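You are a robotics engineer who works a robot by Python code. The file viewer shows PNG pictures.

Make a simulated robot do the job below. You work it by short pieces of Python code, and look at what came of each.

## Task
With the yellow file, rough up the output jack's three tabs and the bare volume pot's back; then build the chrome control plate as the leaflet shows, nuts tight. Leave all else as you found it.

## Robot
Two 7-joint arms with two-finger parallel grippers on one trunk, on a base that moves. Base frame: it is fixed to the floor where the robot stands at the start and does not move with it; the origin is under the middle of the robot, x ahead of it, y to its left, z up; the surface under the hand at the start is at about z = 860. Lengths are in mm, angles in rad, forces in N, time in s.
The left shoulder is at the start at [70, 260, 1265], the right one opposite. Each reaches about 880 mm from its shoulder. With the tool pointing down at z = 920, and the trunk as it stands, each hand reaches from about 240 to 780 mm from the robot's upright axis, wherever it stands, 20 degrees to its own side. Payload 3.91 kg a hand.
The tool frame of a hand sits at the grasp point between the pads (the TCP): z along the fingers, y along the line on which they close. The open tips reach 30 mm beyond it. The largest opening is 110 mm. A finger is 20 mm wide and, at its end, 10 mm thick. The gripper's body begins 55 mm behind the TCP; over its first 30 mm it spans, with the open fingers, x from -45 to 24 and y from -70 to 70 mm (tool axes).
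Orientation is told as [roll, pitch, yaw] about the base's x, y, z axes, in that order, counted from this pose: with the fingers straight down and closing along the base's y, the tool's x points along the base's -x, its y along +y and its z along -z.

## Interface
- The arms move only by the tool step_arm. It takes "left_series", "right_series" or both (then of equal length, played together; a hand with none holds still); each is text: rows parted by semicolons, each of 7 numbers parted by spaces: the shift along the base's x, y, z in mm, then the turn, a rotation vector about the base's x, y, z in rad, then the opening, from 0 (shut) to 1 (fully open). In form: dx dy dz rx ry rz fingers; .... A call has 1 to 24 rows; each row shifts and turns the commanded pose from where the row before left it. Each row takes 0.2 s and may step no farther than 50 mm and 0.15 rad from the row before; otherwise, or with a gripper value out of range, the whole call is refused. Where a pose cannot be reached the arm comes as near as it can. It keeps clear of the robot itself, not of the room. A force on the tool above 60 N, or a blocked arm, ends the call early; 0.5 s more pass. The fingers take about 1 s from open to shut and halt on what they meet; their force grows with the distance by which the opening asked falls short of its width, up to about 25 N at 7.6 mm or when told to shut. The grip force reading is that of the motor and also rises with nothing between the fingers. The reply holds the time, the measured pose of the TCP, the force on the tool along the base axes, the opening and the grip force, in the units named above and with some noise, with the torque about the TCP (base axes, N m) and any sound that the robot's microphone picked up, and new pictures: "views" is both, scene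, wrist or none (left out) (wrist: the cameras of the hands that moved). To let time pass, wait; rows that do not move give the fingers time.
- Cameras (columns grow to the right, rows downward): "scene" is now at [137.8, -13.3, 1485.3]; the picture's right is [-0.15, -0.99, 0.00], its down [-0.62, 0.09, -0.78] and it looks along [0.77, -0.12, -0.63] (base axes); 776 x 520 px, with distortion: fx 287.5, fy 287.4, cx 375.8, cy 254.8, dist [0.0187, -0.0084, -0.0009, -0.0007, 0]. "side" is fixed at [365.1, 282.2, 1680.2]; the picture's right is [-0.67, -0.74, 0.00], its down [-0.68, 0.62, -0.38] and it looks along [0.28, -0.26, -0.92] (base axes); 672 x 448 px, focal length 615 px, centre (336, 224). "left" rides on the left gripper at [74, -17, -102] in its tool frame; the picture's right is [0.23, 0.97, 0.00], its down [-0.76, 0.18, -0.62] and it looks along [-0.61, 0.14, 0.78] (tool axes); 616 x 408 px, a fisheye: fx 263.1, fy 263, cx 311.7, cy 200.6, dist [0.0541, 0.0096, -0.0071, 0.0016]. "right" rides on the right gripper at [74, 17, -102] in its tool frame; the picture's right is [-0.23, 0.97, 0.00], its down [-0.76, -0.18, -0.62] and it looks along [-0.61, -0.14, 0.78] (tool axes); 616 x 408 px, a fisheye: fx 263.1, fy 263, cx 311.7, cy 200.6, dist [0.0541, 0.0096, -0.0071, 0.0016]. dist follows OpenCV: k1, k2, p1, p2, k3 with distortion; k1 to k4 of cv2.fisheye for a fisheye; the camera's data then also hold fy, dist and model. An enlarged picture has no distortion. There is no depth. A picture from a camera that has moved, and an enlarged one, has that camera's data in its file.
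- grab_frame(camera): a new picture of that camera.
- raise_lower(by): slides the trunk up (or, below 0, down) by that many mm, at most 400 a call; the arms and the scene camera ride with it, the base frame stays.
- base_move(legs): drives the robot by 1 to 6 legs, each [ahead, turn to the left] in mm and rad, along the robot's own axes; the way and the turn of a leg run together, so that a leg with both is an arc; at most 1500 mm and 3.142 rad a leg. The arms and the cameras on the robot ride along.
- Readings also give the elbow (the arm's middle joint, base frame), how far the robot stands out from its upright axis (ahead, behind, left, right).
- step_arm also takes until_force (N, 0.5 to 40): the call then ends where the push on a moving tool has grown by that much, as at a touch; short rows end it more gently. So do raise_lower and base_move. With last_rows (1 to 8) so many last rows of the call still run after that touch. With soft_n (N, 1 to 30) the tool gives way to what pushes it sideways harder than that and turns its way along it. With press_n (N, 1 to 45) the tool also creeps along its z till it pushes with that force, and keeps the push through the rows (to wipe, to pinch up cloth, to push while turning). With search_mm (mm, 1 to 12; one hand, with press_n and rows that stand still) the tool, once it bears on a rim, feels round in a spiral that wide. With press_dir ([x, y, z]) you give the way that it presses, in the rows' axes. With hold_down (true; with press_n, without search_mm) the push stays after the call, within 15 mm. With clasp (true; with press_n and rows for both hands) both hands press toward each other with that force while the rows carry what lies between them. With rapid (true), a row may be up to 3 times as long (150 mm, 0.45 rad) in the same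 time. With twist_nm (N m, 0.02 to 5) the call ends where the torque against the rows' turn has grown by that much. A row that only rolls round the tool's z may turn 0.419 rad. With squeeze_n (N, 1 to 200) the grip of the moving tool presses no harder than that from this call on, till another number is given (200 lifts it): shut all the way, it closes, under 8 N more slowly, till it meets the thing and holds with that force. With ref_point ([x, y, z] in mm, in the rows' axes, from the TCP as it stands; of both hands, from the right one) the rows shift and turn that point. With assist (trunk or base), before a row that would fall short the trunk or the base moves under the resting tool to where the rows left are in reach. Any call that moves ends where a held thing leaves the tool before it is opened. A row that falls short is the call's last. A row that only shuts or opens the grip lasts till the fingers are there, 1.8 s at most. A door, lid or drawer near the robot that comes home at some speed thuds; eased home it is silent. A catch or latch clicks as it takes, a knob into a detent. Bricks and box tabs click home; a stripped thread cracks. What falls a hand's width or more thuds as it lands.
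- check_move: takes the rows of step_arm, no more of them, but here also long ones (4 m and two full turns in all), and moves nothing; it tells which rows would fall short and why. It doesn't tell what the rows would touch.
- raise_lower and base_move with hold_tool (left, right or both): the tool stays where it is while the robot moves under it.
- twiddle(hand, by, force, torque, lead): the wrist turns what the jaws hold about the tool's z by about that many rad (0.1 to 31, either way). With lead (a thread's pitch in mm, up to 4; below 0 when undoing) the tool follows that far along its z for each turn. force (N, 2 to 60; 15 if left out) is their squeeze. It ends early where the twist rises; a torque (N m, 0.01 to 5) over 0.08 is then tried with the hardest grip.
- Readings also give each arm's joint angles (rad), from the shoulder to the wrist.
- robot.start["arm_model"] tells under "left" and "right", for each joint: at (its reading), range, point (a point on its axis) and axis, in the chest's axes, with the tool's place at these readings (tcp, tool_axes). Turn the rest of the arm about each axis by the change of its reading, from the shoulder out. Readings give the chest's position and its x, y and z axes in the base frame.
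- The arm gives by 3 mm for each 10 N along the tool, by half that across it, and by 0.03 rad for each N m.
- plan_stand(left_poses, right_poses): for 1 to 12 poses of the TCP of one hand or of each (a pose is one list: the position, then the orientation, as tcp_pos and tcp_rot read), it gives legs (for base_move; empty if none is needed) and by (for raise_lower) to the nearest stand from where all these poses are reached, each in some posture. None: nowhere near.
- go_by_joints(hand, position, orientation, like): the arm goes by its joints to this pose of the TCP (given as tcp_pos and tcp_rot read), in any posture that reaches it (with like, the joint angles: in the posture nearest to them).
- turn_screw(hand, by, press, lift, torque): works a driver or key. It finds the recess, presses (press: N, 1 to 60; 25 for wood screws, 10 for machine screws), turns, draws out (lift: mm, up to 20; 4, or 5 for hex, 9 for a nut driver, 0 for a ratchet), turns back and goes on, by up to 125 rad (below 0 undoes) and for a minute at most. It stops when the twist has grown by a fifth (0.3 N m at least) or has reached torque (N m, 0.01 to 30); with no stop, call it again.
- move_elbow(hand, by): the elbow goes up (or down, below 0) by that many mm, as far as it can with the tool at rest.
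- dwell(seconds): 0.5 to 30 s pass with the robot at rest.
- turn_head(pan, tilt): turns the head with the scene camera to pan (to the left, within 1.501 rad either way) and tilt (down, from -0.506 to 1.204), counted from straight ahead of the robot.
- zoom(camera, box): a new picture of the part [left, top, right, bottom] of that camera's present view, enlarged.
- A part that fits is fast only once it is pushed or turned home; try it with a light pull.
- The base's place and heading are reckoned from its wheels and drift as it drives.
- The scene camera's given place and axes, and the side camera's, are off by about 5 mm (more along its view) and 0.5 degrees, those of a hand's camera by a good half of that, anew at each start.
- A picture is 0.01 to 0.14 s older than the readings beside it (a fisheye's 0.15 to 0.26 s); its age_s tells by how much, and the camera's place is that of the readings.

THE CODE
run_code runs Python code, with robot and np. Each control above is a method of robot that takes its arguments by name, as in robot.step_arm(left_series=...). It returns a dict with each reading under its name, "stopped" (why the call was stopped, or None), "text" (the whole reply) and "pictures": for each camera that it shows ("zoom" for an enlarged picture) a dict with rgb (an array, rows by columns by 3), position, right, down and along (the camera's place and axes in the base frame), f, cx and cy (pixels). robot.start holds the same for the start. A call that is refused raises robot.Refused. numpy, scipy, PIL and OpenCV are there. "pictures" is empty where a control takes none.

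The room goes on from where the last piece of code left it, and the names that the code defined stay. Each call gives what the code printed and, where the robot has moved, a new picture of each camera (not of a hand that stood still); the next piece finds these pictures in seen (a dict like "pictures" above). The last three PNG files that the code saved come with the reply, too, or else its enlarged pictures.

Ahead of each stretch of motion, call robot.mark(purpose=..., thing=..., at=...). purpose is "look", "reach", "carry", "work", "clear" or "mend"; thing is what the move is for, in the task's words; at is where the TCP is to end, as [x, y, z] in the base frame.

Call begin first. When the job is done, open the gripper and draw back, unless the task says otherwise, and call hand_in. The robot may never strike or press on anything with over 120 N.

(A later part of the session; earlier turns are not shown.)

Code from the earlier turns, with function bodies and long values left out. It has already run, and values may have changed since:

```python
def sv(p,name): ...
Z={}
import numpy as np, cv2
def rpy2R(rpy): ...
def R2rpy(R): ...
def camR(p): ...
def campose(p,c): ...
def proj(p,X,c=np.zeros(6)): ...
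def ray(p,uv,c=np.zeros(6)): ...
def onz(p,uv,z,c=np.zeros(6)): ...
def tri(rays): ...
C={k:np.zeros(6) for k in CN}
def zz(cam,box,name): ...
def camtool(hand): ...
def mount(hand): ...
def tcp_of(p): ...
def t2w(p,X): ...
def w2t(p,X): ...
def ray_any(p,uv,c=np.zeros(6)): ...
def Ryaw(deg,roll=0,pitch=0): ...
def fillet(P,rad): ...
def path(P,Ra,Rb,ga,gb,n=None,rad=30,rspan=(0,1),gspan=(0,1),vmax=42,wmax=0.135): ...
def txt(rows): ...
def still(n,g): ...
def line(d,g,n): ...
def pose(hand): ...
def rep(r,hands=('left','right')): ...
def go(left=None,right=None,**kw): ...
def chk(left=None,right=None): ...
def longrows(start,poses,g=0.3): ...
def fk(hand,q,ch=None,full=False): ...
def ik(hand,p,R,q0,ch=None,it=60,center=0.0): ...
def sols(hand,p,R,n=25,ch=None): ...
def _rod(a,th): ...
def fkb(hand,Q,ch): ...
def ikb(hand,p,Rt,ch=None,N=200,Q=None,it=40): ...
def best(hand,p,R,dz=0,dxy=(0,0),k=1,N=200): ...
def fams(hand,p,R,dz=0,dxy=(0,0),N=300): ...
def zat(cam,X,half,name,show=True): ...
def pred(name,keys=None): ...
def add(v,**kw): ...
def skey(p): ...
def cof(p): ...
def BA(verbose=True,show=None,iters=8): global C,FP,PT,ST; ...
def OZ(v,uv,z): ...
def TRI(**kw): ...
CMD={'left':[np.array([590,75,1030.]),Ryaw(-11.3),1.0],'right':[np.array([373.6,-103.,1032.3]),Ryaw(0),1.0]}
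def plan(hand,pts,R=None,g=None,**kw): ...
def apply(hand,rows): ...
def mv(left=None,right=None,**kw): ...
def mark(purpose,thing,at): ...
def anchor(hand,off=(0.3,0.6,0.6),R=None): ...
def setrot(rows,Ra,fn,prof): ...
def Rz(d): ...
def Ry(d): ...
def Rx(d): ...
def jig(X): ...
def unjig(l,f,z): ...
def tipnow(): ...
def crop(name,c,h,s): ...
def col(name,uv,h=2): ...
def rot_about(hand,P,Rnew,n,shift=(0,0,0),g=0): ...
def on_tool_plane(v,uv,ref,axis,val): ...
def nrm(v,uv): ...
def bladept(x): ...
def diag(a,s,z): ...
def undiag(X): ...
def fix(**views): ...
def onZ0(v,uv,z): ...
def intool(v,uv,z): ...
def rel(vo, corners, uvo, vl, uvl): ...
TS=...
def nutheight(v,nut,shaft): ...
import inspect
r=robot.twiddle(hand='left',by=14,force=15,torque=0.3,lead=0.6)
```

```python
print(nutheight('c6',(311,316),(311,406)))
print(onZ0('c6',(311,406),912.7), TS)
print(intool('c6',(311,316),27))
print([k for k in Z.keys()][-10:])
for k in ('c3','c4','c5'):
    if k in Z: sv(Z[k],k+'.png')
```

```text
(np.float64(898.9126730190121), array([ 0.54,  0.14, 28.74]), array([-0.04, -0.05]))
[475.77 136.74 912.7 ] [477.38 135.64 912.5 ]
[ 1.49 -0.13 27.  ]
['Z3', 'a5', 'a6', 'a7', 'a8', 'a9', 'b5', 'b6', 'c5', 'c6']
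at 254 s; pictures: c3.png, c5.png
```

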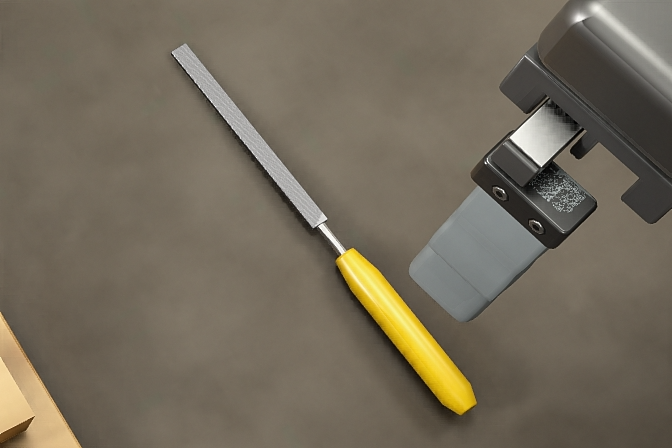

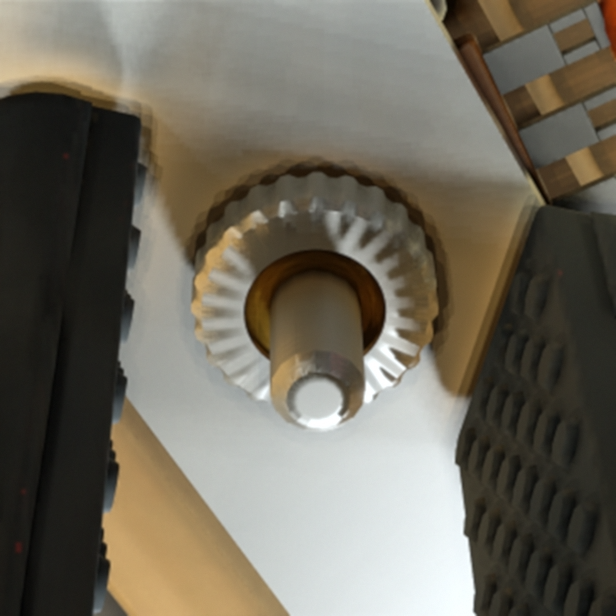

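```python
q=zat('right',unjig(46.3,-1.2,900),22,'d1')
q=zat('scene',unjig(46.3,-1.2,900),30,'d2')
q=zat('left',unjig(46.3,-1.2,903),34,'d3')
```

```text
at 254 s; pictures: d1.png, d2.png, d3.png
```

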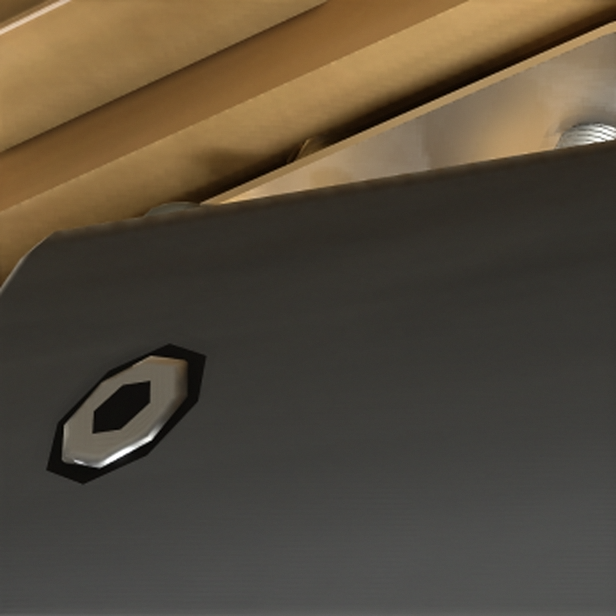

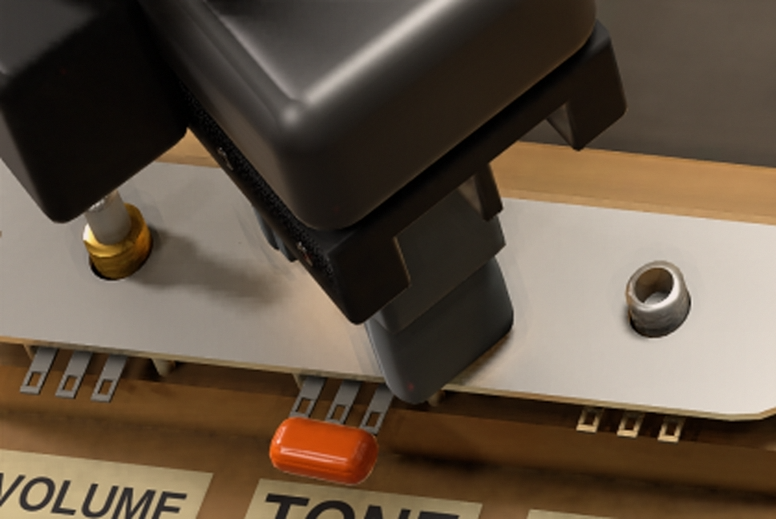

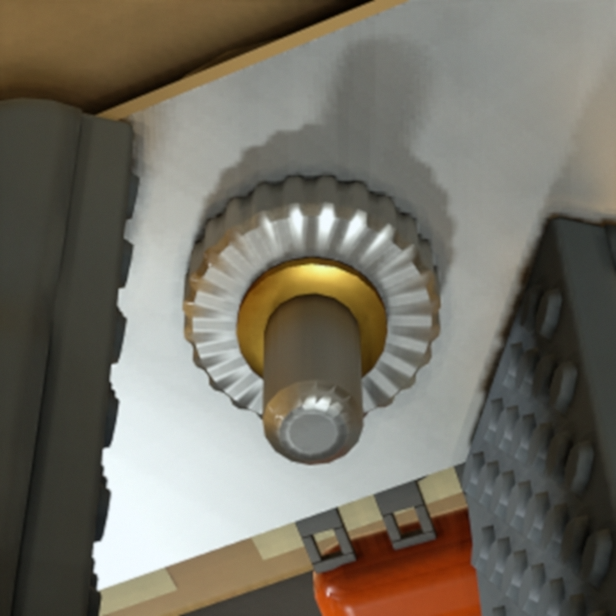

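```python
def bysize(v,uL_,uR_,D):
    t,R=tcp_of(Z[v]); c=C[Z[v]['cam']]
    o,d1=ray(Z[v],uL_,c); o,d2=ray(Z[v],uR_,c); d1=d1/np.linalg.norm(d1); d2=d2/np.linalg.norm(d2)
    a=np.arccos(d1@d2); dist=D/2/np.tan(a/2); m=(d1+d2); m/=np.linalg.norm(m); X=o+m*dist
    return X, R.T@(X-t), dist
print(bysize('c5',(192,306),(438,306),16))
print(bysize('d3',(185,312),(440,312),16))
print(bysize('c6',(218,316),(406,316),16))
print(Z['c5']['f'],Z['d3']['f'],Z['c6']['f'])
print(bysize('c5',(270,395),(365,395),6))
print(bysize('d3',(263,420),(364,420),6))
print(nutheight('d3',(312,312),(314,432)))
print(tcp_of(Z['c5'])[0],tcp_of(Z['d3'])[0])
```

```text
(array([477.11, 136.4 , 902.88]), array([ 1.97, -0.12, 24.85]), np.float64(143.67619832410853))
(array([476.44, 136.17, 900.32]), array([ 1.36, -0.11, 27.32]), np.float64(146.11775721042278))
(array([475.16, 137.03, 897.78]), array([-0.06,  0.38, 29.89]), np.float64(149.08799208585398))
2181.4 2298.0 1728.7
(array([478.75, 138.11, 909.99]), array([-0.3 ,  0.5 , 17.74]), np.float64(138.77094191140745))
(array([475.6 , 136.79, 911.11]), array([ 0.16,  0.09, 16.56]), np.float64(137.47209436674515))
(np.float64(898.8628583750243), array([ 0.56,  0.1 , 28.79]), array([0.03, 0.05]))
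[478.77 137.52 927.73] [475.68 136.67 927.66]
at 254 s; pictures: none, as the robot has not moved
```

```python
p,Rm=pose('left'); print(p, Rm[:,2])
z=Rm[:,2]; cv=np.cross(z,[0,0,-1.0]); print(cv)
rows=np.zeros((7,7)); rows[:,6]=25/110
rows[0,3:6]=cv/2; rows[1,3:6]=cv/2
rows[0:5,2]=-0.6
txt=';'.join(' '.join('%.4f'%v for v in r_) for r_ in rows)
mark('work','nut on the tone pot',[476.5,136.5,925.5])
r=robot.step_arm(left_series=txt,until_force=1.5,ref_point=[float(v) for v in z*28],views='none')
print(r['text'])
print(pose('left'))
q=zat('left',unjig(46.3,-1.2,903),34,'d4')
```

```text
[475.68 136.67 927.66] [-0.01  0.02 -1.  ]
[-0.02 -0.01 -0.  ]
clock: 255.4
left_tcp_pos: [476.7, 135.9, 926.0]
left_tcp_rot: [-0.003, 0.006, 2.239]
left_force: [0.6, 0.0, 1.2]
left_ft_torque: [0.02, -0.01, -0.03]
left_opening: 25.0
left_gripper_force: 0.0
left_joint angles: [1.525, 0.349, -1.778, 1.833, -1.365, -0.103, -0.995]
left_elbow: [434.1, 360.4, 1244.9]
right_tcp_pos: [482.3, -124.6, 983.2]
right_tcp_rot: [0.0, 0.0, 2.618]
right_force: [0.4, 0.5, -0.3]
right_ft_torque: [0.01, -0.02, 0.01]
right_opening: 25.1
right_gripper_force: 0.0
right_joint angles: [1.791, 0.284, -1.974, 1.876, -1.185, 0.103, 0.52]
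right_elbow: [434.5, -340.9, 1336.5]
left joints allow a turn about the tool's z of: [2.094, -4.014]
trunk travel left (down, up): [-778.0, 162.0]
robot x, y, heading: [1.2, 0.5, -0.002]
stands out: [563.0, 284.0, 425.0, 407.0]
chest position: [0.8, 0.1, 1265.1]
chest axes: [[1.0, 0.0, -0.0001], [0.0, 1.0, -0.0001], [0.0001, 0.0001, 1.0]]
head pan, tilt: [-0.152, 0.675]
stopped in row 4 (left hand): the force on the tool changed by as much as was asked; the commanded pose now lies on the row's line, as far along as the tool got
(array([475.27, 137.03, 925.93]), array([[ 0.62, -0.78,  0.  ],
       [-0.78, -0.62, -0.  ],
       [ 0.  , -0.  , -1.  ]]))
at 255 s; pictures: scene, side, d4.png
```

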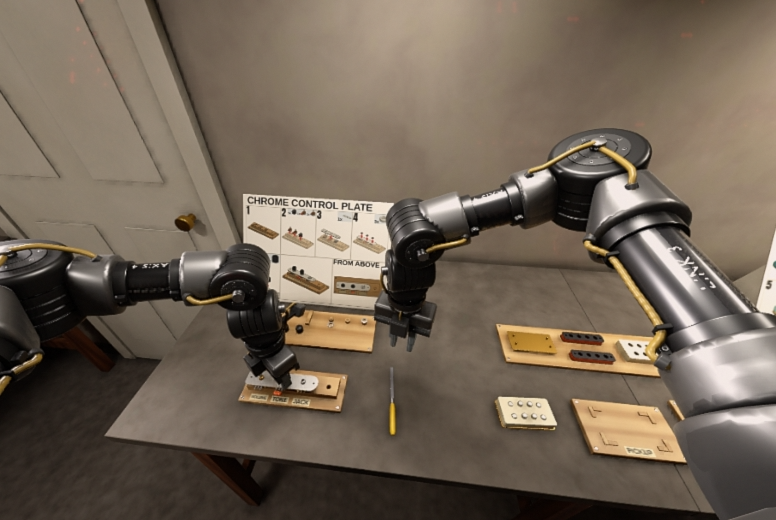

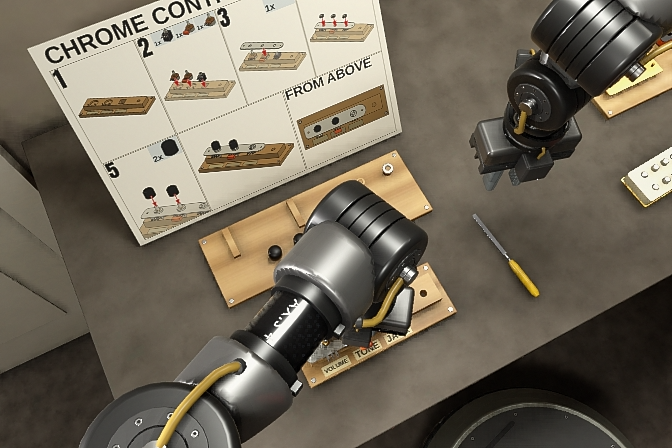

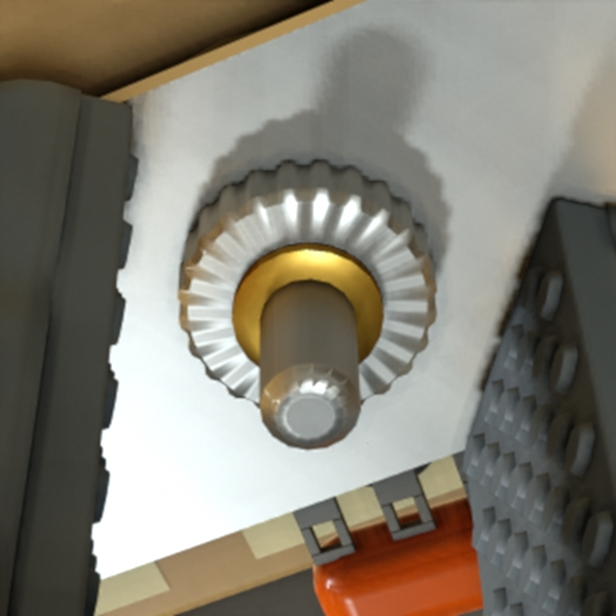

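```python
r=robot.step_arm(left_series='0 0 0.7 0 0 0 %.4f'%(25/110),views='none')
print(r['left_tcp_pos'],r['left_force'])
r=robot.twiddle(hand='left',by=7,force=20,torque=0.3,lead=0.1)
print(r['text'])
print(pose('left'))
q=zat('left',unjig(46.3,-1.2,903),34,'d5')
```

```text
[476.1, 137.2, 926.5] [-0.7, -0.1, 0.6]
clock: 278.9
left_tcp_pos: [477.8, 135.9, 926.0]
left_tcp_rot: [-0.003, 0.005, 2.065]
left_force: [-0.3, 0.9, -0.5]
left_mean force: [0.21, -0.08, 0.07]
left_ft_torque: [-0.06, -0.01, -0.01]
left_opening: 24.7
left_gripper_force: 0.2
left_joint angles: [1.491, 0.354, -1.716, 1.82, -1.421, -0.117, -1.185]
left_elbow: [433.8, 361.4, 1231.9]
right_tcp_pos: [482.4, -124.7, 983.0]
right_tcp_rot: [0.0, -0.002, 2.618]
right_force: [-0.5, -1.0, 0.5]
right_mean force: [0.05, -0.01, 0.03]
right_ft_torque: [-0.02, 0.01, 0.01]
right_opening: 25.1
right_gripper_force: 0.0
right_joint angles: [1.792, 0.284, -1.974, 1.876, -1.185, 0.105, 0.52]
right_elbow: [434.5, -340.9, 1336.5]
trunk travel left (down, up): [-775.0, 165.0]
robot x, y, heading: [1.2, 0.5, -0.002]
stands out: [563.0, 284.0, 425.0, 407.0]
chest position: [-1.0, 0.6, 1263.9]
chest axes: [[1.0, 0.0, -0.0002], [0.0, 1.0, 0.0], [0.0002, 0.0, 1.0]]
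head pan, tilt: [-0.152, 0.675]
fingers rolled: 2.827
strokes: 4
stopped: it turns too hard, or the strokes slip, at about 0.16 N m
(array([477.71, 136.84, 927.33]), array([[ 0.48, -0.88,  0.  ],
       [-0.88, -0.48, -0.  ],
       [ 0.  , -0.  , -1.  ]]))
at 279 s; pictures: scene, left, side, d5.png
```

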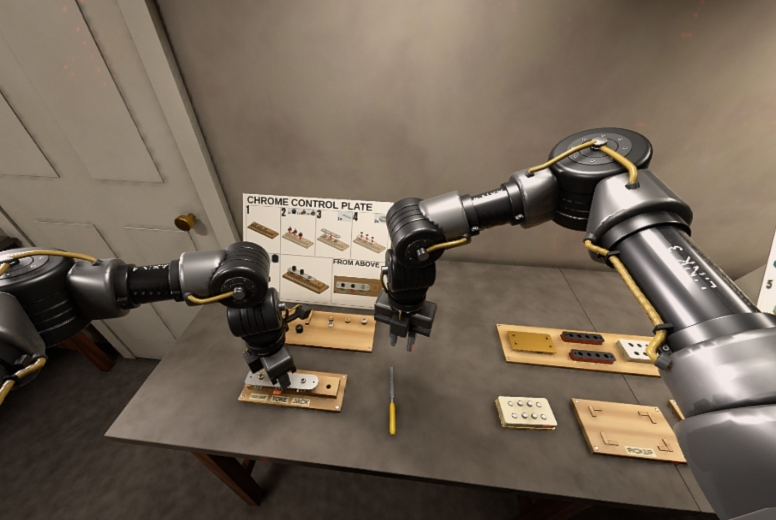

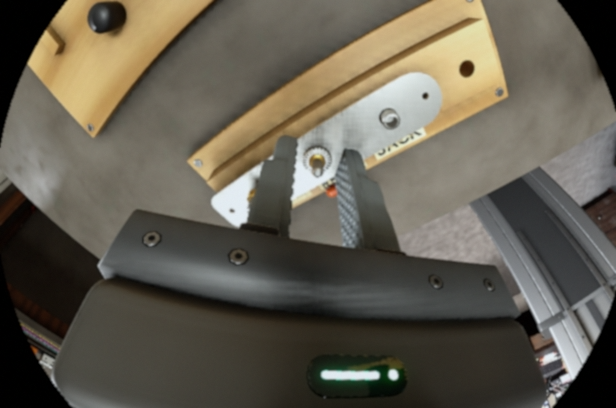

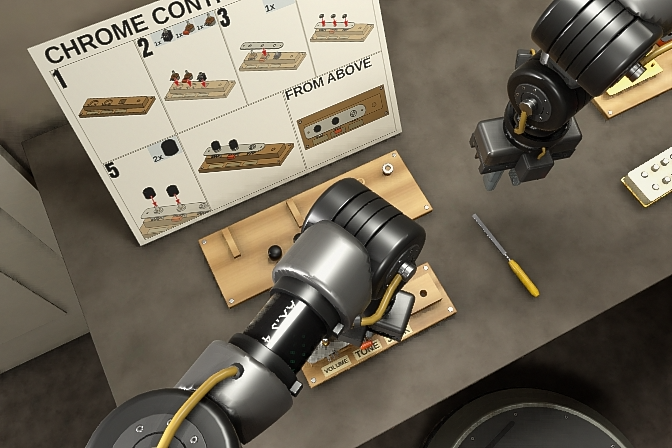

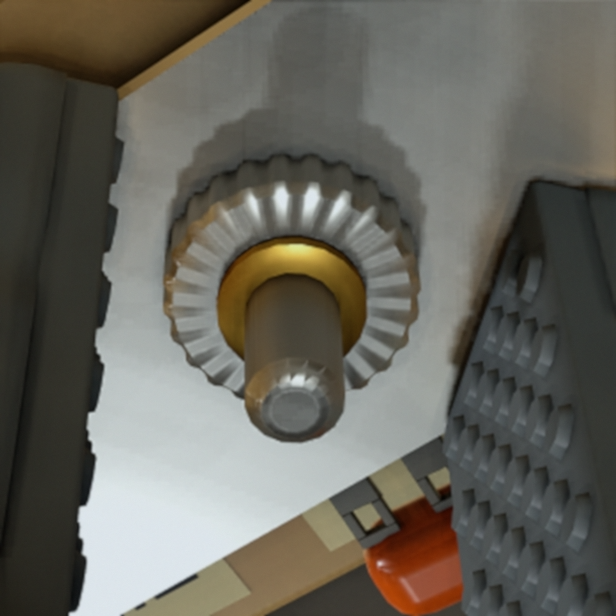

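```python
q=zat('scene',np.array([628,45,875.]),62,'e1')
print({k:np.round(v,1) for k,v in PT.items()} if isinstance(PT,dict) else PT)
```

```text
{'J_FL': array([529.4, 205.2, 870. ]), 'J_NL': array([465.5, 222.4, 870. ]), 'J_FR': array([476.5,   5.8, 870. ]), 'J_NR': array([412.5,  22.7, 870. ]), 'hole': array([451.1,  39. , 885.6]), 'jp_FL': array([476.8,  97.9, 885.6]), 'jp_FR': array([472.1,  79.5, 885.6]), 'jp_NR': array([453.1,  84.6, 885.5]), 'jp_NL': array([457.8, 103. , 885.6]), 'vp': array([488.4, 180.5, 885.6]), 'tp': array([476.5, 135.9, 885.6]), 'B_FR': array([467.3,  13.6, 885.6]), 'B_NR': array([429.6,  23.6, 885.6]), 'B_NL': array([479.5, 212.8, 885.6]), 'P_FR': array([633.3, -84.7, 870.1]), 'P_NR': array([540.5, -60.1, 870.2]), 'P_NL': array([619. , 235.7, 870.1]), 'nut1': array([627.1,  31.6, 872.9]), 'nut2': array([631.4, -13.9, 881.6]), 'nut3': array([619.9, -57.3, 881.6]), 'post1': array([643.1,  29.4, 879.1]), 'vshaft': array([589.3, -31.9, 900.9]), 'tshaft': array([636.9, 201.9, 900.8]), 'jtop': array([595.8,  62.7, 898.8]), 'ph_R': array([659.8,  91.4, 879.5]), 'ph_M': array([671.4, 135.9, 879.4]), 'ph_L': array([683.2, 180.4, 879.5]), 'ps_R': array([653.6,  69.3, 879.4]), 'ps_L': array([688.9, 202.6, 879.4]), 'jc_FL': array([606.4,  69.5, 890.9]), 'jc_FR': array([603.1,  52.3, 890.9]), 'jc_NR': array([585. ,  55.9, 890.8]), 'jc_NL': array([588.5,  73.1, 890.9]), 'jt_L': array([578.1,  73.1, 888. ]), 'jt_M': array([576.7,  66.5, 888. ]), 'jt_R': array([575.3,  59.8, 888. ]), 'vl_1': array([598.5,  -8.9, 881.6]), 'vl_2': array([592.5,  -7.9, 882. ]), 'vl_3': array([586.6,  -7.2, 881.6]), 'f_tip': array([ 486.4, -106.6,  861.3]), 'f_heel': array([415. , -94.3, 864.5]), 'f_hfront': array([403. , -92.1, 865.8]), 'f_hend': array([344.4, -82.1, 866.9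]), 'cap': array([616. , 219.6, 880.9]), 'pin1': array([477.5, 194.9, 892.3]), 'pin2': array([471.8, 173.6, 892.3]), 'pin3': array([465.6, 150.4, 892.3]), 'pin4': array([460. , 129.2, 892.3]), 'k_FR': array([598.7,  12. , 890.9]), 'k_FL': array([602.8,  29.1, 890.9]), 'k_NL': array([585.2,  33.3, 890.9]), 'k_NR': array([581.2,  16.3, 890.9]), 'kt_R': array([571.2,  20.8, 888. ]), 'kt_M': array([572.8,  27.4, 888. ]), 'kt_L': array([574.5,  33.9, 888. ]), 'T_L': array([447.5, 102.8, 890.3]), 'T_M': array([445.7,  96.3, 890.3]), 'T_R': array([444. ,  89.6, 890.3]), 'K_FL': array([475.6,  97.4, 893.2]), 'K_FR': array([471. ,  80.2, 893.3]), 'K_NR': array([453. ,  85.2, 893.2]), 'K_NL': array([457.4, 102.1, 893.2]), 'K_top': array([464.5,  90.9, 902.3])}
at 279 s; pictures: e1.png
```

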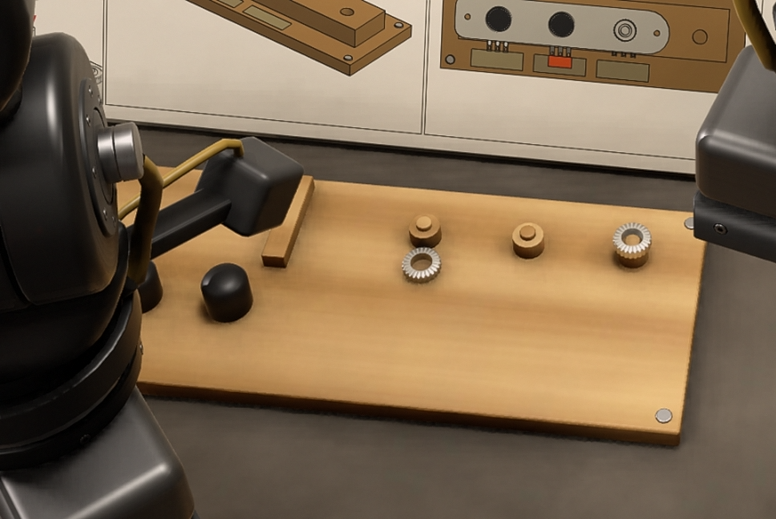

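```python
CMD['left']=[np.array([477.5,136.3,926.7]),Ryaw(118.3),25/110]
def txt(rows): return ';'.join(' '.join('%.4f'%v for v in r_) for r_ in rows)
def smooth(n): 
    t=np.linspace(0,1,n+1); return t*t*(3-2*t)
def trap(n,a=0.2):
    t=(np.arange(n)+0.5)/n; w=np.minimum(1,np.minimum(t,1-t)/a); w/=w.sum(); return np.r_[0,np.cumsum(w)]
rows=plan('left',[[477.5,136.3,965],[600,50,965],[627.1,31.6,930]],g=23/110,n=16,rad=18)
setrot(rows,None,lambda a:Ryaw(118.3+a*230),trap(16,0.15))
print(np.round(rows,3))
r=robot.check_move(left_series=txt(rows)); print(r['text'])
```

```text
[[  0.     0.     5.79   0.     0.     0.06   0.23]
 [  0.     0.     8.79   0.     0.     0.18   0.23]
 [  0.48  -0.34  11.57   0.     0.     0.29   0.22]
 [  6.91  -4.87  10.6    0.     0.     0.29   0.22]
 [ 13.18  -9.29   1.55   0.     0.     0.29   0.22]
 [ 14.73 -10.38   0.     0.     0.     0.29   0.22]
 [ 15.69 -11.05   0.     0.     0.     0.29   0.22]
 [ 16.17 -11.39   0.     0.     0.     0.29   0.22]
 [ 16.17 -11.39   0.     0.     0.     0.29   0.22]
 [ 15.69 -11.05   0.     0.     0.     0.29   0.22]
 [ 14.71 -10.35  -0.57   0.     0.     0.29   0.21]
 [ 12.4   -8.62  -5.85   0.     0.     0.29   0.21]
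 [  8.66  -5.91  -9.45   0.     0.     0.29   0.21]
 [  6.57  -4.46  -8.48   0.     0.     0.29   0.21]
 [  4.97  -3.37  -6.42   0.     0.     0.18   0.21]
 [  3.27  -2.22  -4.23   0.     0.     0.06   0.21]]
every row is in reach
at 279 s; pictures: scene, side
```

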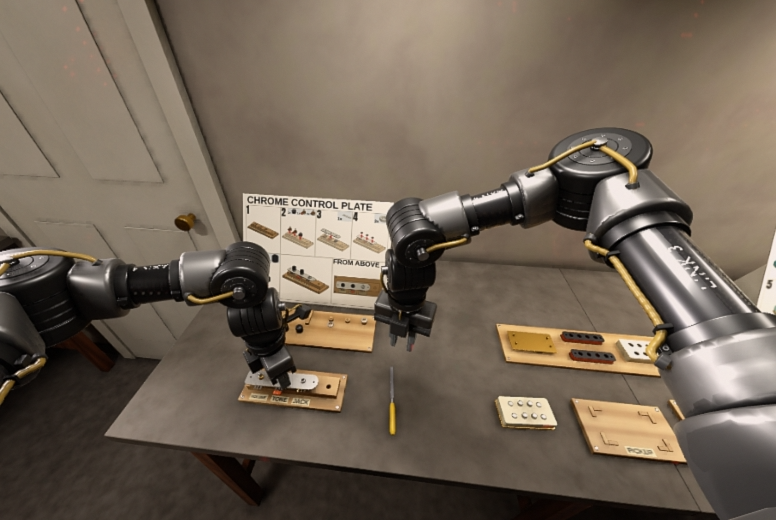

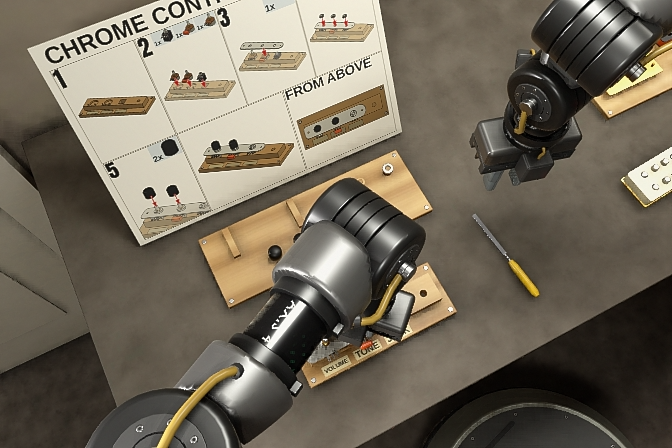

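```python
mark('reach','nut for the volume pot',[627.1,31.6,901.2])
rows2=np.vstack([rows,still(2,23/110)])
try:
    r=mv(left=rows2,views='none')
    print(pose('left'))
    q=zat('left',np.array([627.1,31.6,880]),60,'e2')
except robot.Refused as e:
    print('refused',e)
```

```text
refused row 2 steps farther than a row can; nothing moved
at 279 s; pictures: scene, side
```

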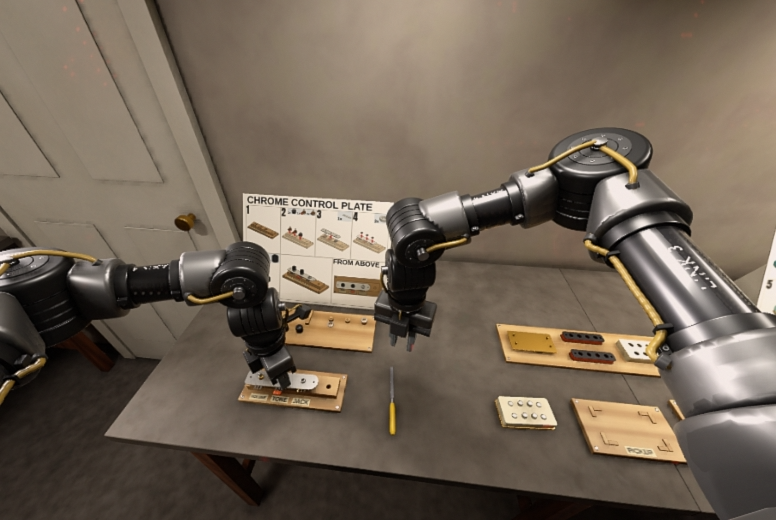

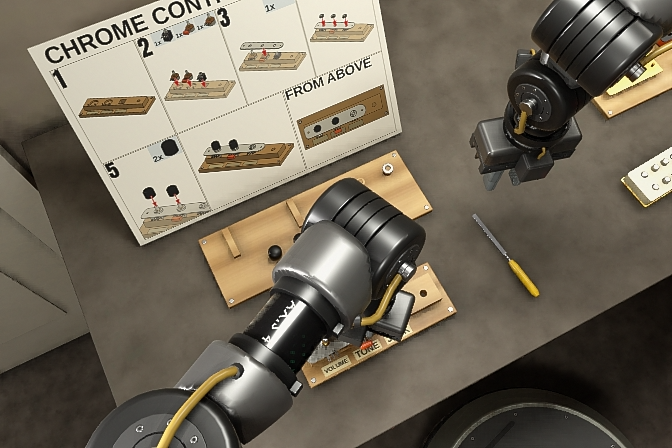

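```python
rows=plan('left',[[477.5,136.3,968],[600,50,968],[627.1,31.6,930]],g=23/110,n=18,rad=16)
setrot(rows,None,lambda a:Ryaw(118.3+a*230),trap(18,0.2))
print(np.round(np.cumsum(rows[:6,:3],0),1))
mark('reach','nut for the volume pot',[627.1,31.6,901.2])
rows2=np.vstack([rows,still(3,23/110)])
r=mv(left=rows2,views='none',rapid=True)
print(pose('left'))
q=zat('left',np.array([627.1,31.6,880]),60,'e2')
```

```text
[[  0.    0.    5.1]
 [  0.    0.   12.7]
 [  0.    0.   22.6]
 [  1.5  -1.1  34.4]
 [ 10.9  -7.7  41.2]
 [ 23.6 -16.6  41.3]]
t 283.2 stopped None
  left pos [628.08  31.97 929.83] read [625.2, 31.6, 930.6] rpy [ -0.16   0.4  -11.64] F [-0.1, -0.7, 0.1] T [0.01, -0.01, -0.04] open 23.7 gf 0.0 meanF [0.2, 0.28, 0.02]
     q [1.552, -0.173, -1.977, 0.707, -1.288, 0.297, 2.292] elbow [439.7, 164.9, 1246.7]
   ["left joints allow a turn about the tool's z of: [5.76, -0.873]"]
   cmd left [627.1  31.6 930. ] [  0.    0.  -11.7]
(array([628.08,  31.97, 929.83]), array([[-0.98,  0.2 , -0.01],
       [ 0.2 ,  0.98, -0.  ],
       [ 0.01, -0.  , -1.  ]]))
at 283 s; pictures: scene, left, side, e2.png
```

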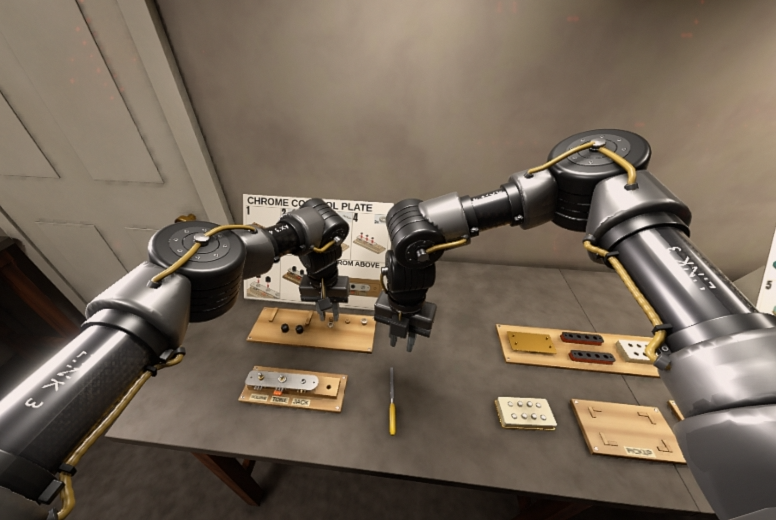

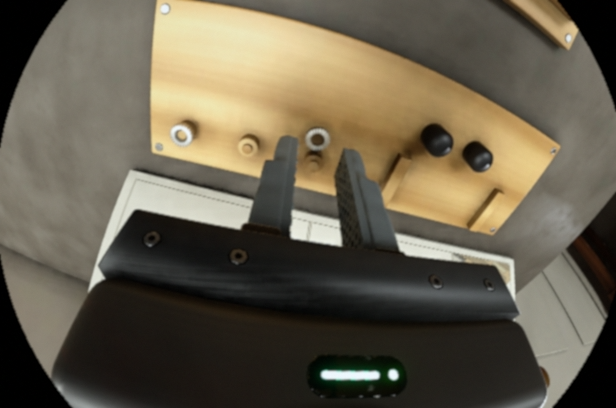

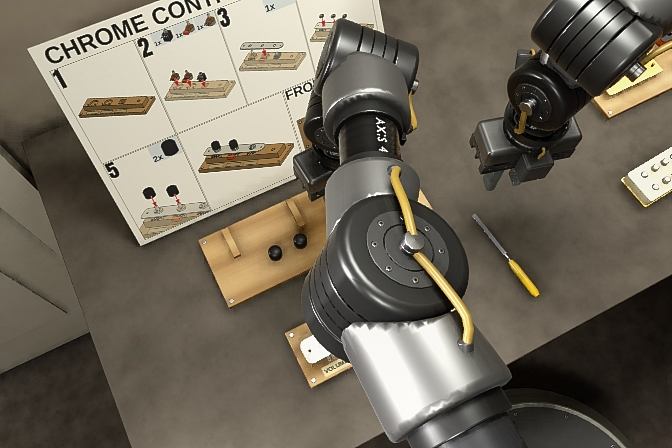

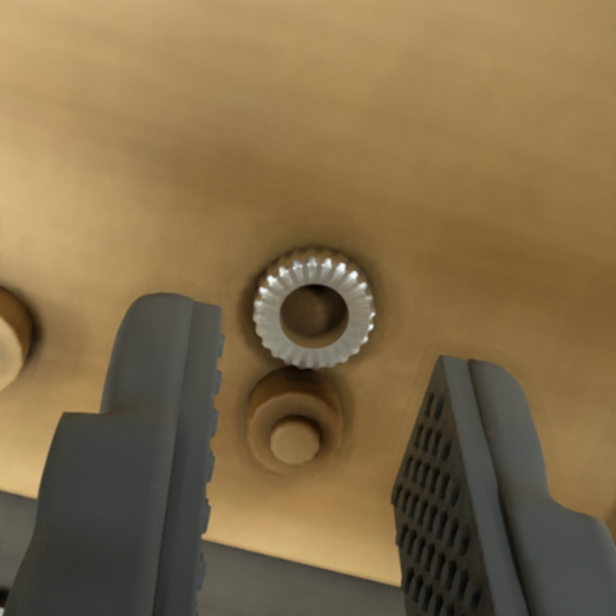

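```python
X=onZ0('e2',(314,316),873.6); print(X, w2t(Z['e2'],X), tcp_of(Z['e2'])[0])
print(bysize('e2',(253,313),(375,316),16))
# knobs from the same spot
q=zat('left',np.array([625,130,882]),50,'e3')
q=zat('side',np.array([625,130,882]),40,'e4')
q=zat('scene',unjig(46.3,-1.2,900),40,'e5')
```

```text
[628.58  32.64 873.6 ] [[-0.74  0.92 56.23]] [628.08  31.97 929.83]
(array([626.62,  32.5 , 877.38]), array([ 1.17,  0.37, 52.46]), np.float64(168.614432755321))
at 283 s; pictures: e3.png, e4.png, e5.png
```

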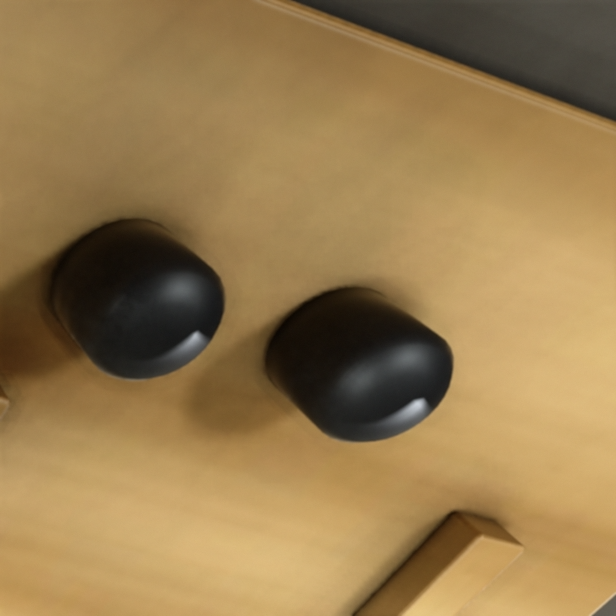

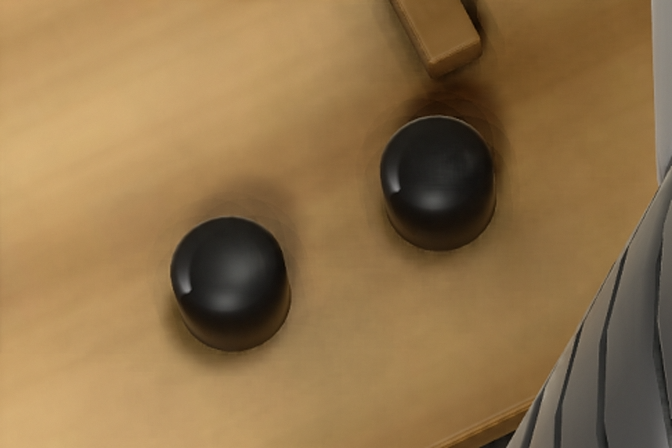

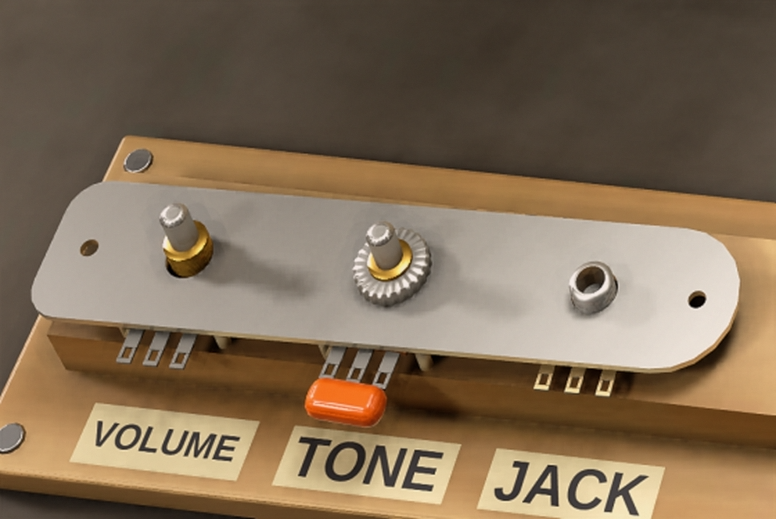

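```python
p,_=pose('left')
d=np.array([628.5,32.6,901.0])-p; print(d)
rows=np.zeros((9,7)); rows[:,6]=23/110
w=np.diff(smooth(7)); rows[:7,2]=d[2]*w; rows[:3,0]=d[0]/3; rows[:3,1]=d[1]/3
r=mv(left=rows,until_force=2.5,views='none')
print(pose('left'))
q=zat('left',np.array([628.5,32.6,874]),40,'e6')
```

```text
[  0.42   0.63 -28.83]
t 285.4 stopped None
  left pos [627.33  31.98 902.3 ] read [626.4, 31.5, 901.7] rpy [ -0.13   0.44 -11.62] F [0.0, 0.6, 0.5] T [-0.01, 0.05, 0.01] open 23.7 gf 0.1 meanF [0.57, 0.07, -0.06]
     q [1.497, -0.197, -2.011, 0.639, -1.251, 0.298, 2.265] elbow [435.7, 160.7, 1226.4]
   ["left joints allow a turn about the tool's z of: [5.76, -1.222]"]
   cmd left [627.52  32.23 901.17] [  0.    0.  -11.7]
(array([627.33,  31.98, 902.3 ]), array([[-0.98,  0.2 , -0.01],
       [ 0.2 ,  0.98, -0.  ],
       [ 0.01, -0.  , -1.  ]]))
at 285 s; pictures: scene, left, side, e6.png
```

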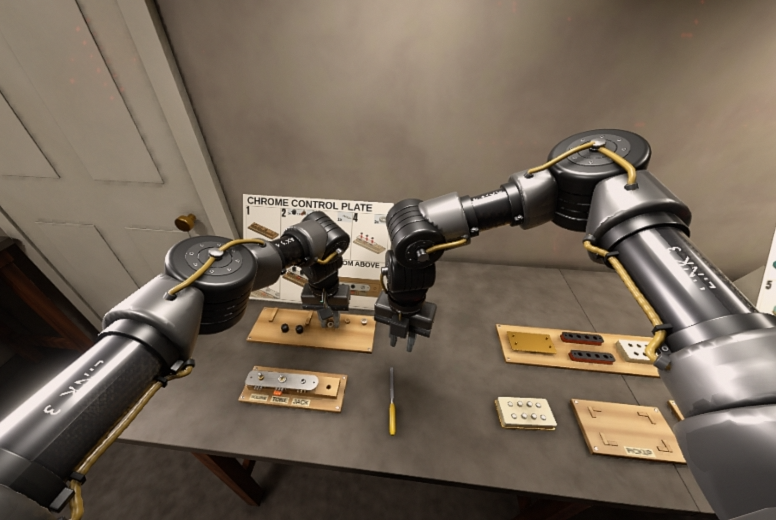

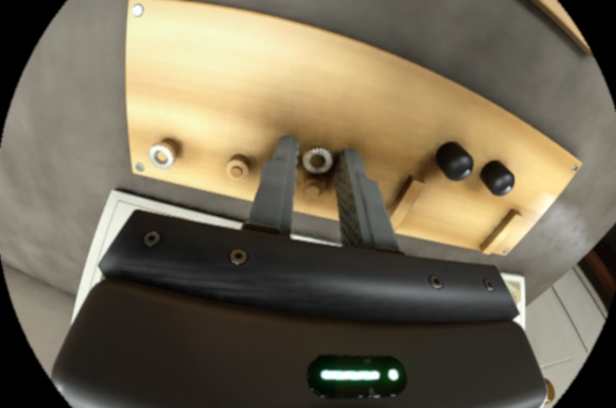

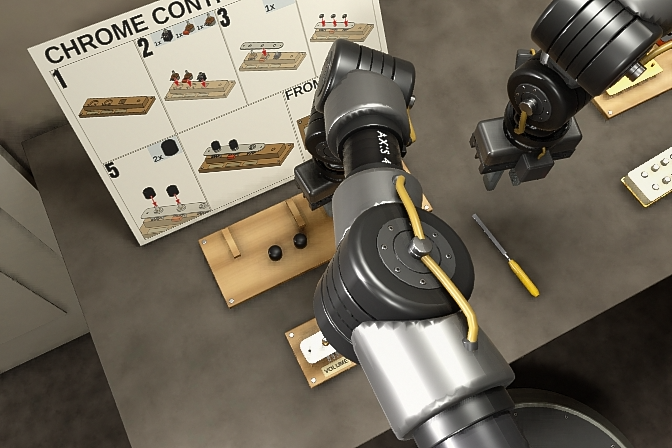

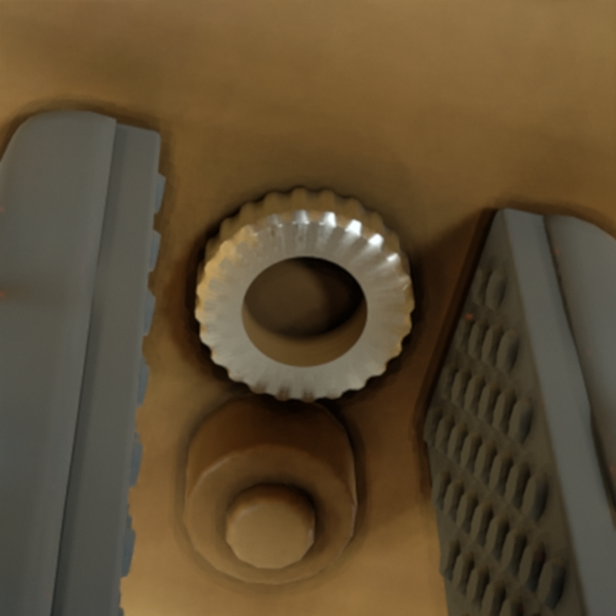

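```python
X=onZ0('e6',(305,312),873.8); print(X, w2t(Z['e6'],X), tcp_of(Z['e6'])[0])
print(bysize('e6',(196,308),(413,308),16))
for z in (26,27,28): print(intool('e6',(305,312),z))
```

```text
[628.26  32.33 873.8 ] [[-1.06  0.6  28.49]] [627.33  31.98 902.3 ]
(array([626.85,  32.19, 875.7 ]), array([ 0.31,  0.17, 26.6 ]), np.float64(146.0302364692207))
[ 0.33  0.21 26.  ]
[-0.23  0.36 27.  ]
[-0.79  0.52 28.  ]
at 285 s; pictures: none, as the robot has not moved
```

```python
rows=np.zeros((3,7)); rows[:,6]=23/110; rows[:,:3]=[0.15,0.1,-0.45]
r=mv(left=rows,until_force=2,views='none')
r=mv(left=still(3,0.0),squeeze_n=15,views='none')
q=zat('left',np.array([628.5,32.6,874]),40,'e7')
```

```text
t 286.2 stopped None
  left pos [626.93  31.96 901.14] read [627.4, 30.9, 899.9] rpy [ -0.05   0.34 -11.64] F [0.3, 0.5, 1.6] T [0.01, 0.0, -0.03] open 23.7 gf 0.0 meanF None
     q [1.496, -0.199, -2.014, 0.632, -1.25, 0.3, 2.262] elbow [432.9, 158.3, 1227.2]
   ["left joints allow a turn about the tool's z of: [5.76, -1.222]"]
   cmd left [627.97  32.53 899.82] [  0.    0.  -11.7]
t 287.6 stopped None
  left pos [627.22  31.83 901.14] read [627.7, 30.8, 899.9] rpy [  0.05   0.37 -11.64] F [0.0, -0.6, 2.2] T [-0.01, 0.01, 0.03] open 15.2 gf 14.5 meanF [-0.24, 0.39, 0.3]
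     q [1.496, -0.204, -2.018, 0.627, -1.251, 0.304, 2.26] elbow [431.6, 153.0, 1224.3]
   ["left joints allow a turn about the tool's z of: [5.76, -1.222]"]
   cmd left [627.97  32.53 899.82] [  0.    0.  -11.7]
at 288 s; pictures: scene, left, side, e7.png
```

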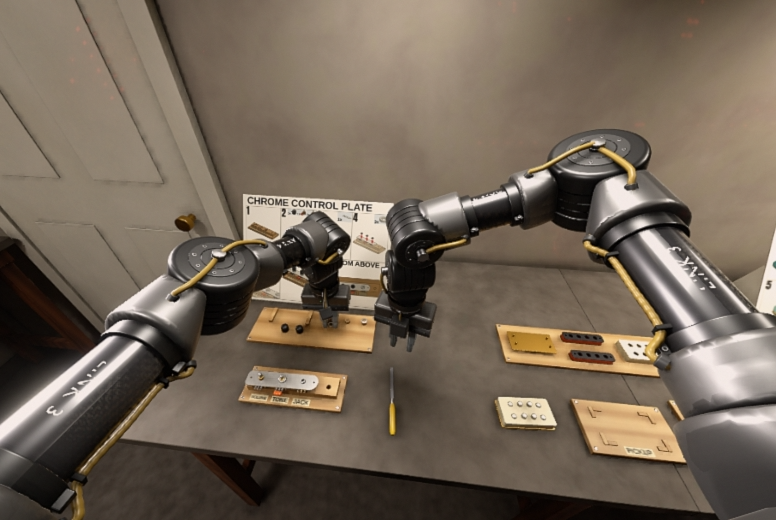

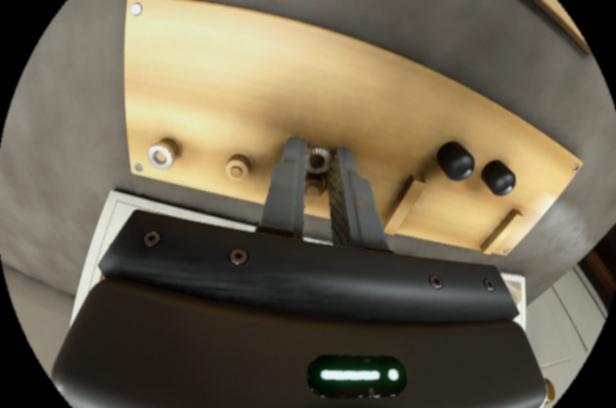

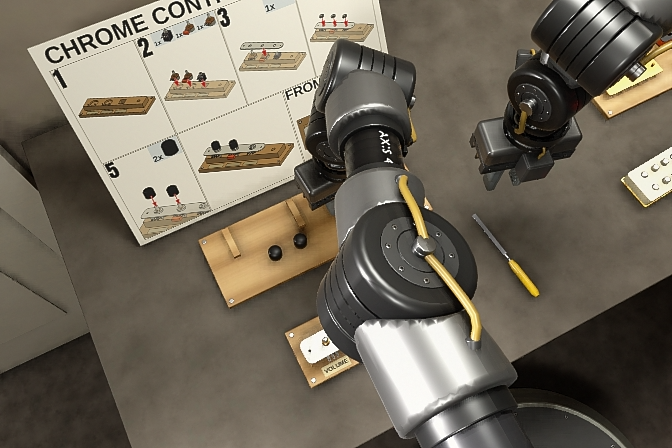

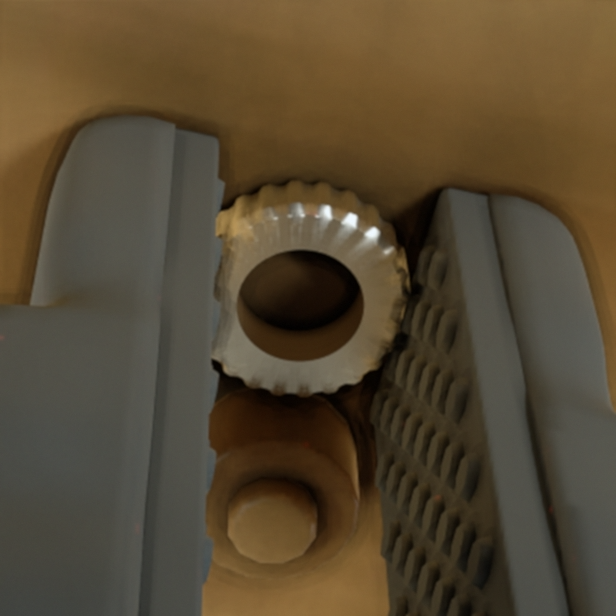

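```python
print(intool('e7',(301,305),27))
VS=unjig(92.6,-0.9,912.6); JS=unjig(0.7,-1.2,902); print(VS,JS)
p0=CMD['right'][0]
def longrows(p0,y0,seq,g):
    out=[]
    for p,y in seq:
        p=np.array(p,float); n=max(1,int(np.ceil(abs(y-y0)/80)))
        for i in range(n): out.append(np.r_[(p-p0)/n,0,0,np.radians(y-y0)/n,g])
        p0=p;y0=y
    return np.array(out)
for y1,y2 in ((330,330),(300,300),(270,270),(330,345),(100,120)):
    rows=longrows(p0,150,[([560,-90,975],y1),([620,-57,935],y1),([620,-57,909],y1),([620,-57,960],y1),([JS[0],JS[1],960],y2),([JS[0],JS[1],926],y2),([JS[0],JS[1],926],max(y2-230,30))],0.2)
    r=robot.check_move(right_series=txt(rows)); print(y1,y2,len(rows),r['text'])
```

```text
[-0.34  0.13 27.  ]
[489.07 180.44 912.6 ] [465.58  91.6  902.  ]
330 330 11 right hand would fall short: row 4, 5, 6, 7, 8, 9, 10, 11 (row 4: the arm would meet the other arm; short by 50.0 mm and 0.0 rad; the last pose is in reach with the trunk moved by 100.0 mm; with assist the robot looks for a place from which the rows are in reach)
300 300 10 right hand would fall short: row 3, 4, 5, 6, 7, 8, 9, 10 (row 3: the arm would meet the other arm; short by 49.0 mm and 0.0 rad; the last pose is in reach with the trunk moved by 100.0 mm; with assist the robot looks for a place from which the rows are in reach)
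270 270 10 right hand would fall short: row 2, 3, 4, 5, 6, 7, 8, 9, 10 (row 2: the arm would meet the other arm; short by 5.0 mm and 0.105 rad; the last pose is in reach with the trunk moved by 100.0 mm; with assist the robot looks for a place from which the rows are in reach)
330 345 11 right hand would fall short: row 4, 5, 6, 7, 8, 9, 10, 11 (row 4: the arm would meet the other arm; short by 50.0 mm and 0.0 rad; the last pose is in reach with the trunk moved by 100.0 mm; with assist the robot looks for a place from which the rows are in reach)
100 120 8 right hand would fall short: row 2, 3, 4, 5, 6, 7, 8 (row 2: the arm would meet the other arm; short by 48.0 mm and 0.0 rad; the last pose is in reach with the trunk moved by 100.0 mm; with assist the robot looks for a place from which the rows are in reach)
at 288 s; pictures: scene, side
```

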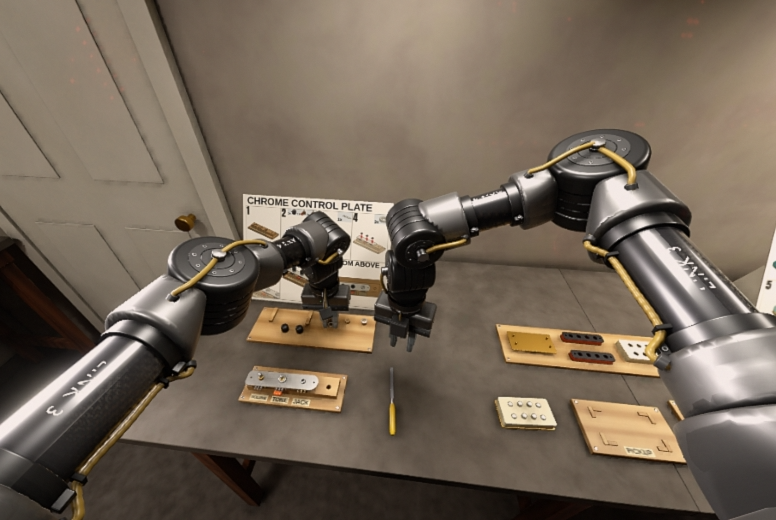

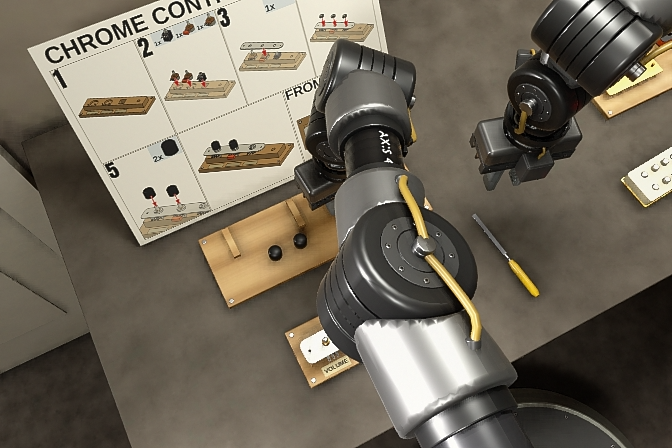

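```python
p=CMD['left'][0]
rows=plan('left',[[p[0],p[1],945],[VS[0]+14,VS[1]-14,962],[VS[0],VS[1],946.5]],R=Ryaw(-25),g=0.0,n=13,rad=20)
rows[:,6]=0
rows=np.vstack([rows,still(3,0.0)])
print(robot.check_move(left_series=txt(rows))['text'])
mark('carry','nut for the volume pot',[VS[0],VS[1],932])
r=mv(left=rows,views='none')
q=zat('left',np.array([VS[0],VS[1],914]),40,'f1')
```

```text
every row is in reach
t 290.9 stopped None
  left pos [489.52 179.18 947.24] read [487.3, 178.8, 945.3] rpy [ -0.15   0.24 -24.67] F [-0.1, -0.2, 0.5] T [0.05, 0.01, 0.03] open 15.2 gf 14.6 meanF [0.24, -0.04, 0.15]
     q [1.696, 0.421, -1.972, 1.868, -1.203, 0.014, 2.566] elbow [426.0, 389.8, 1297.1]
   ["left joints allow a turn about the tool's z of: [5.585, -0.349]"]
   cmd left [489.07 180.44 946.5 ] [  0.   0. -25.]
at 291 s; pictures: scene, left, side, f1.png
```

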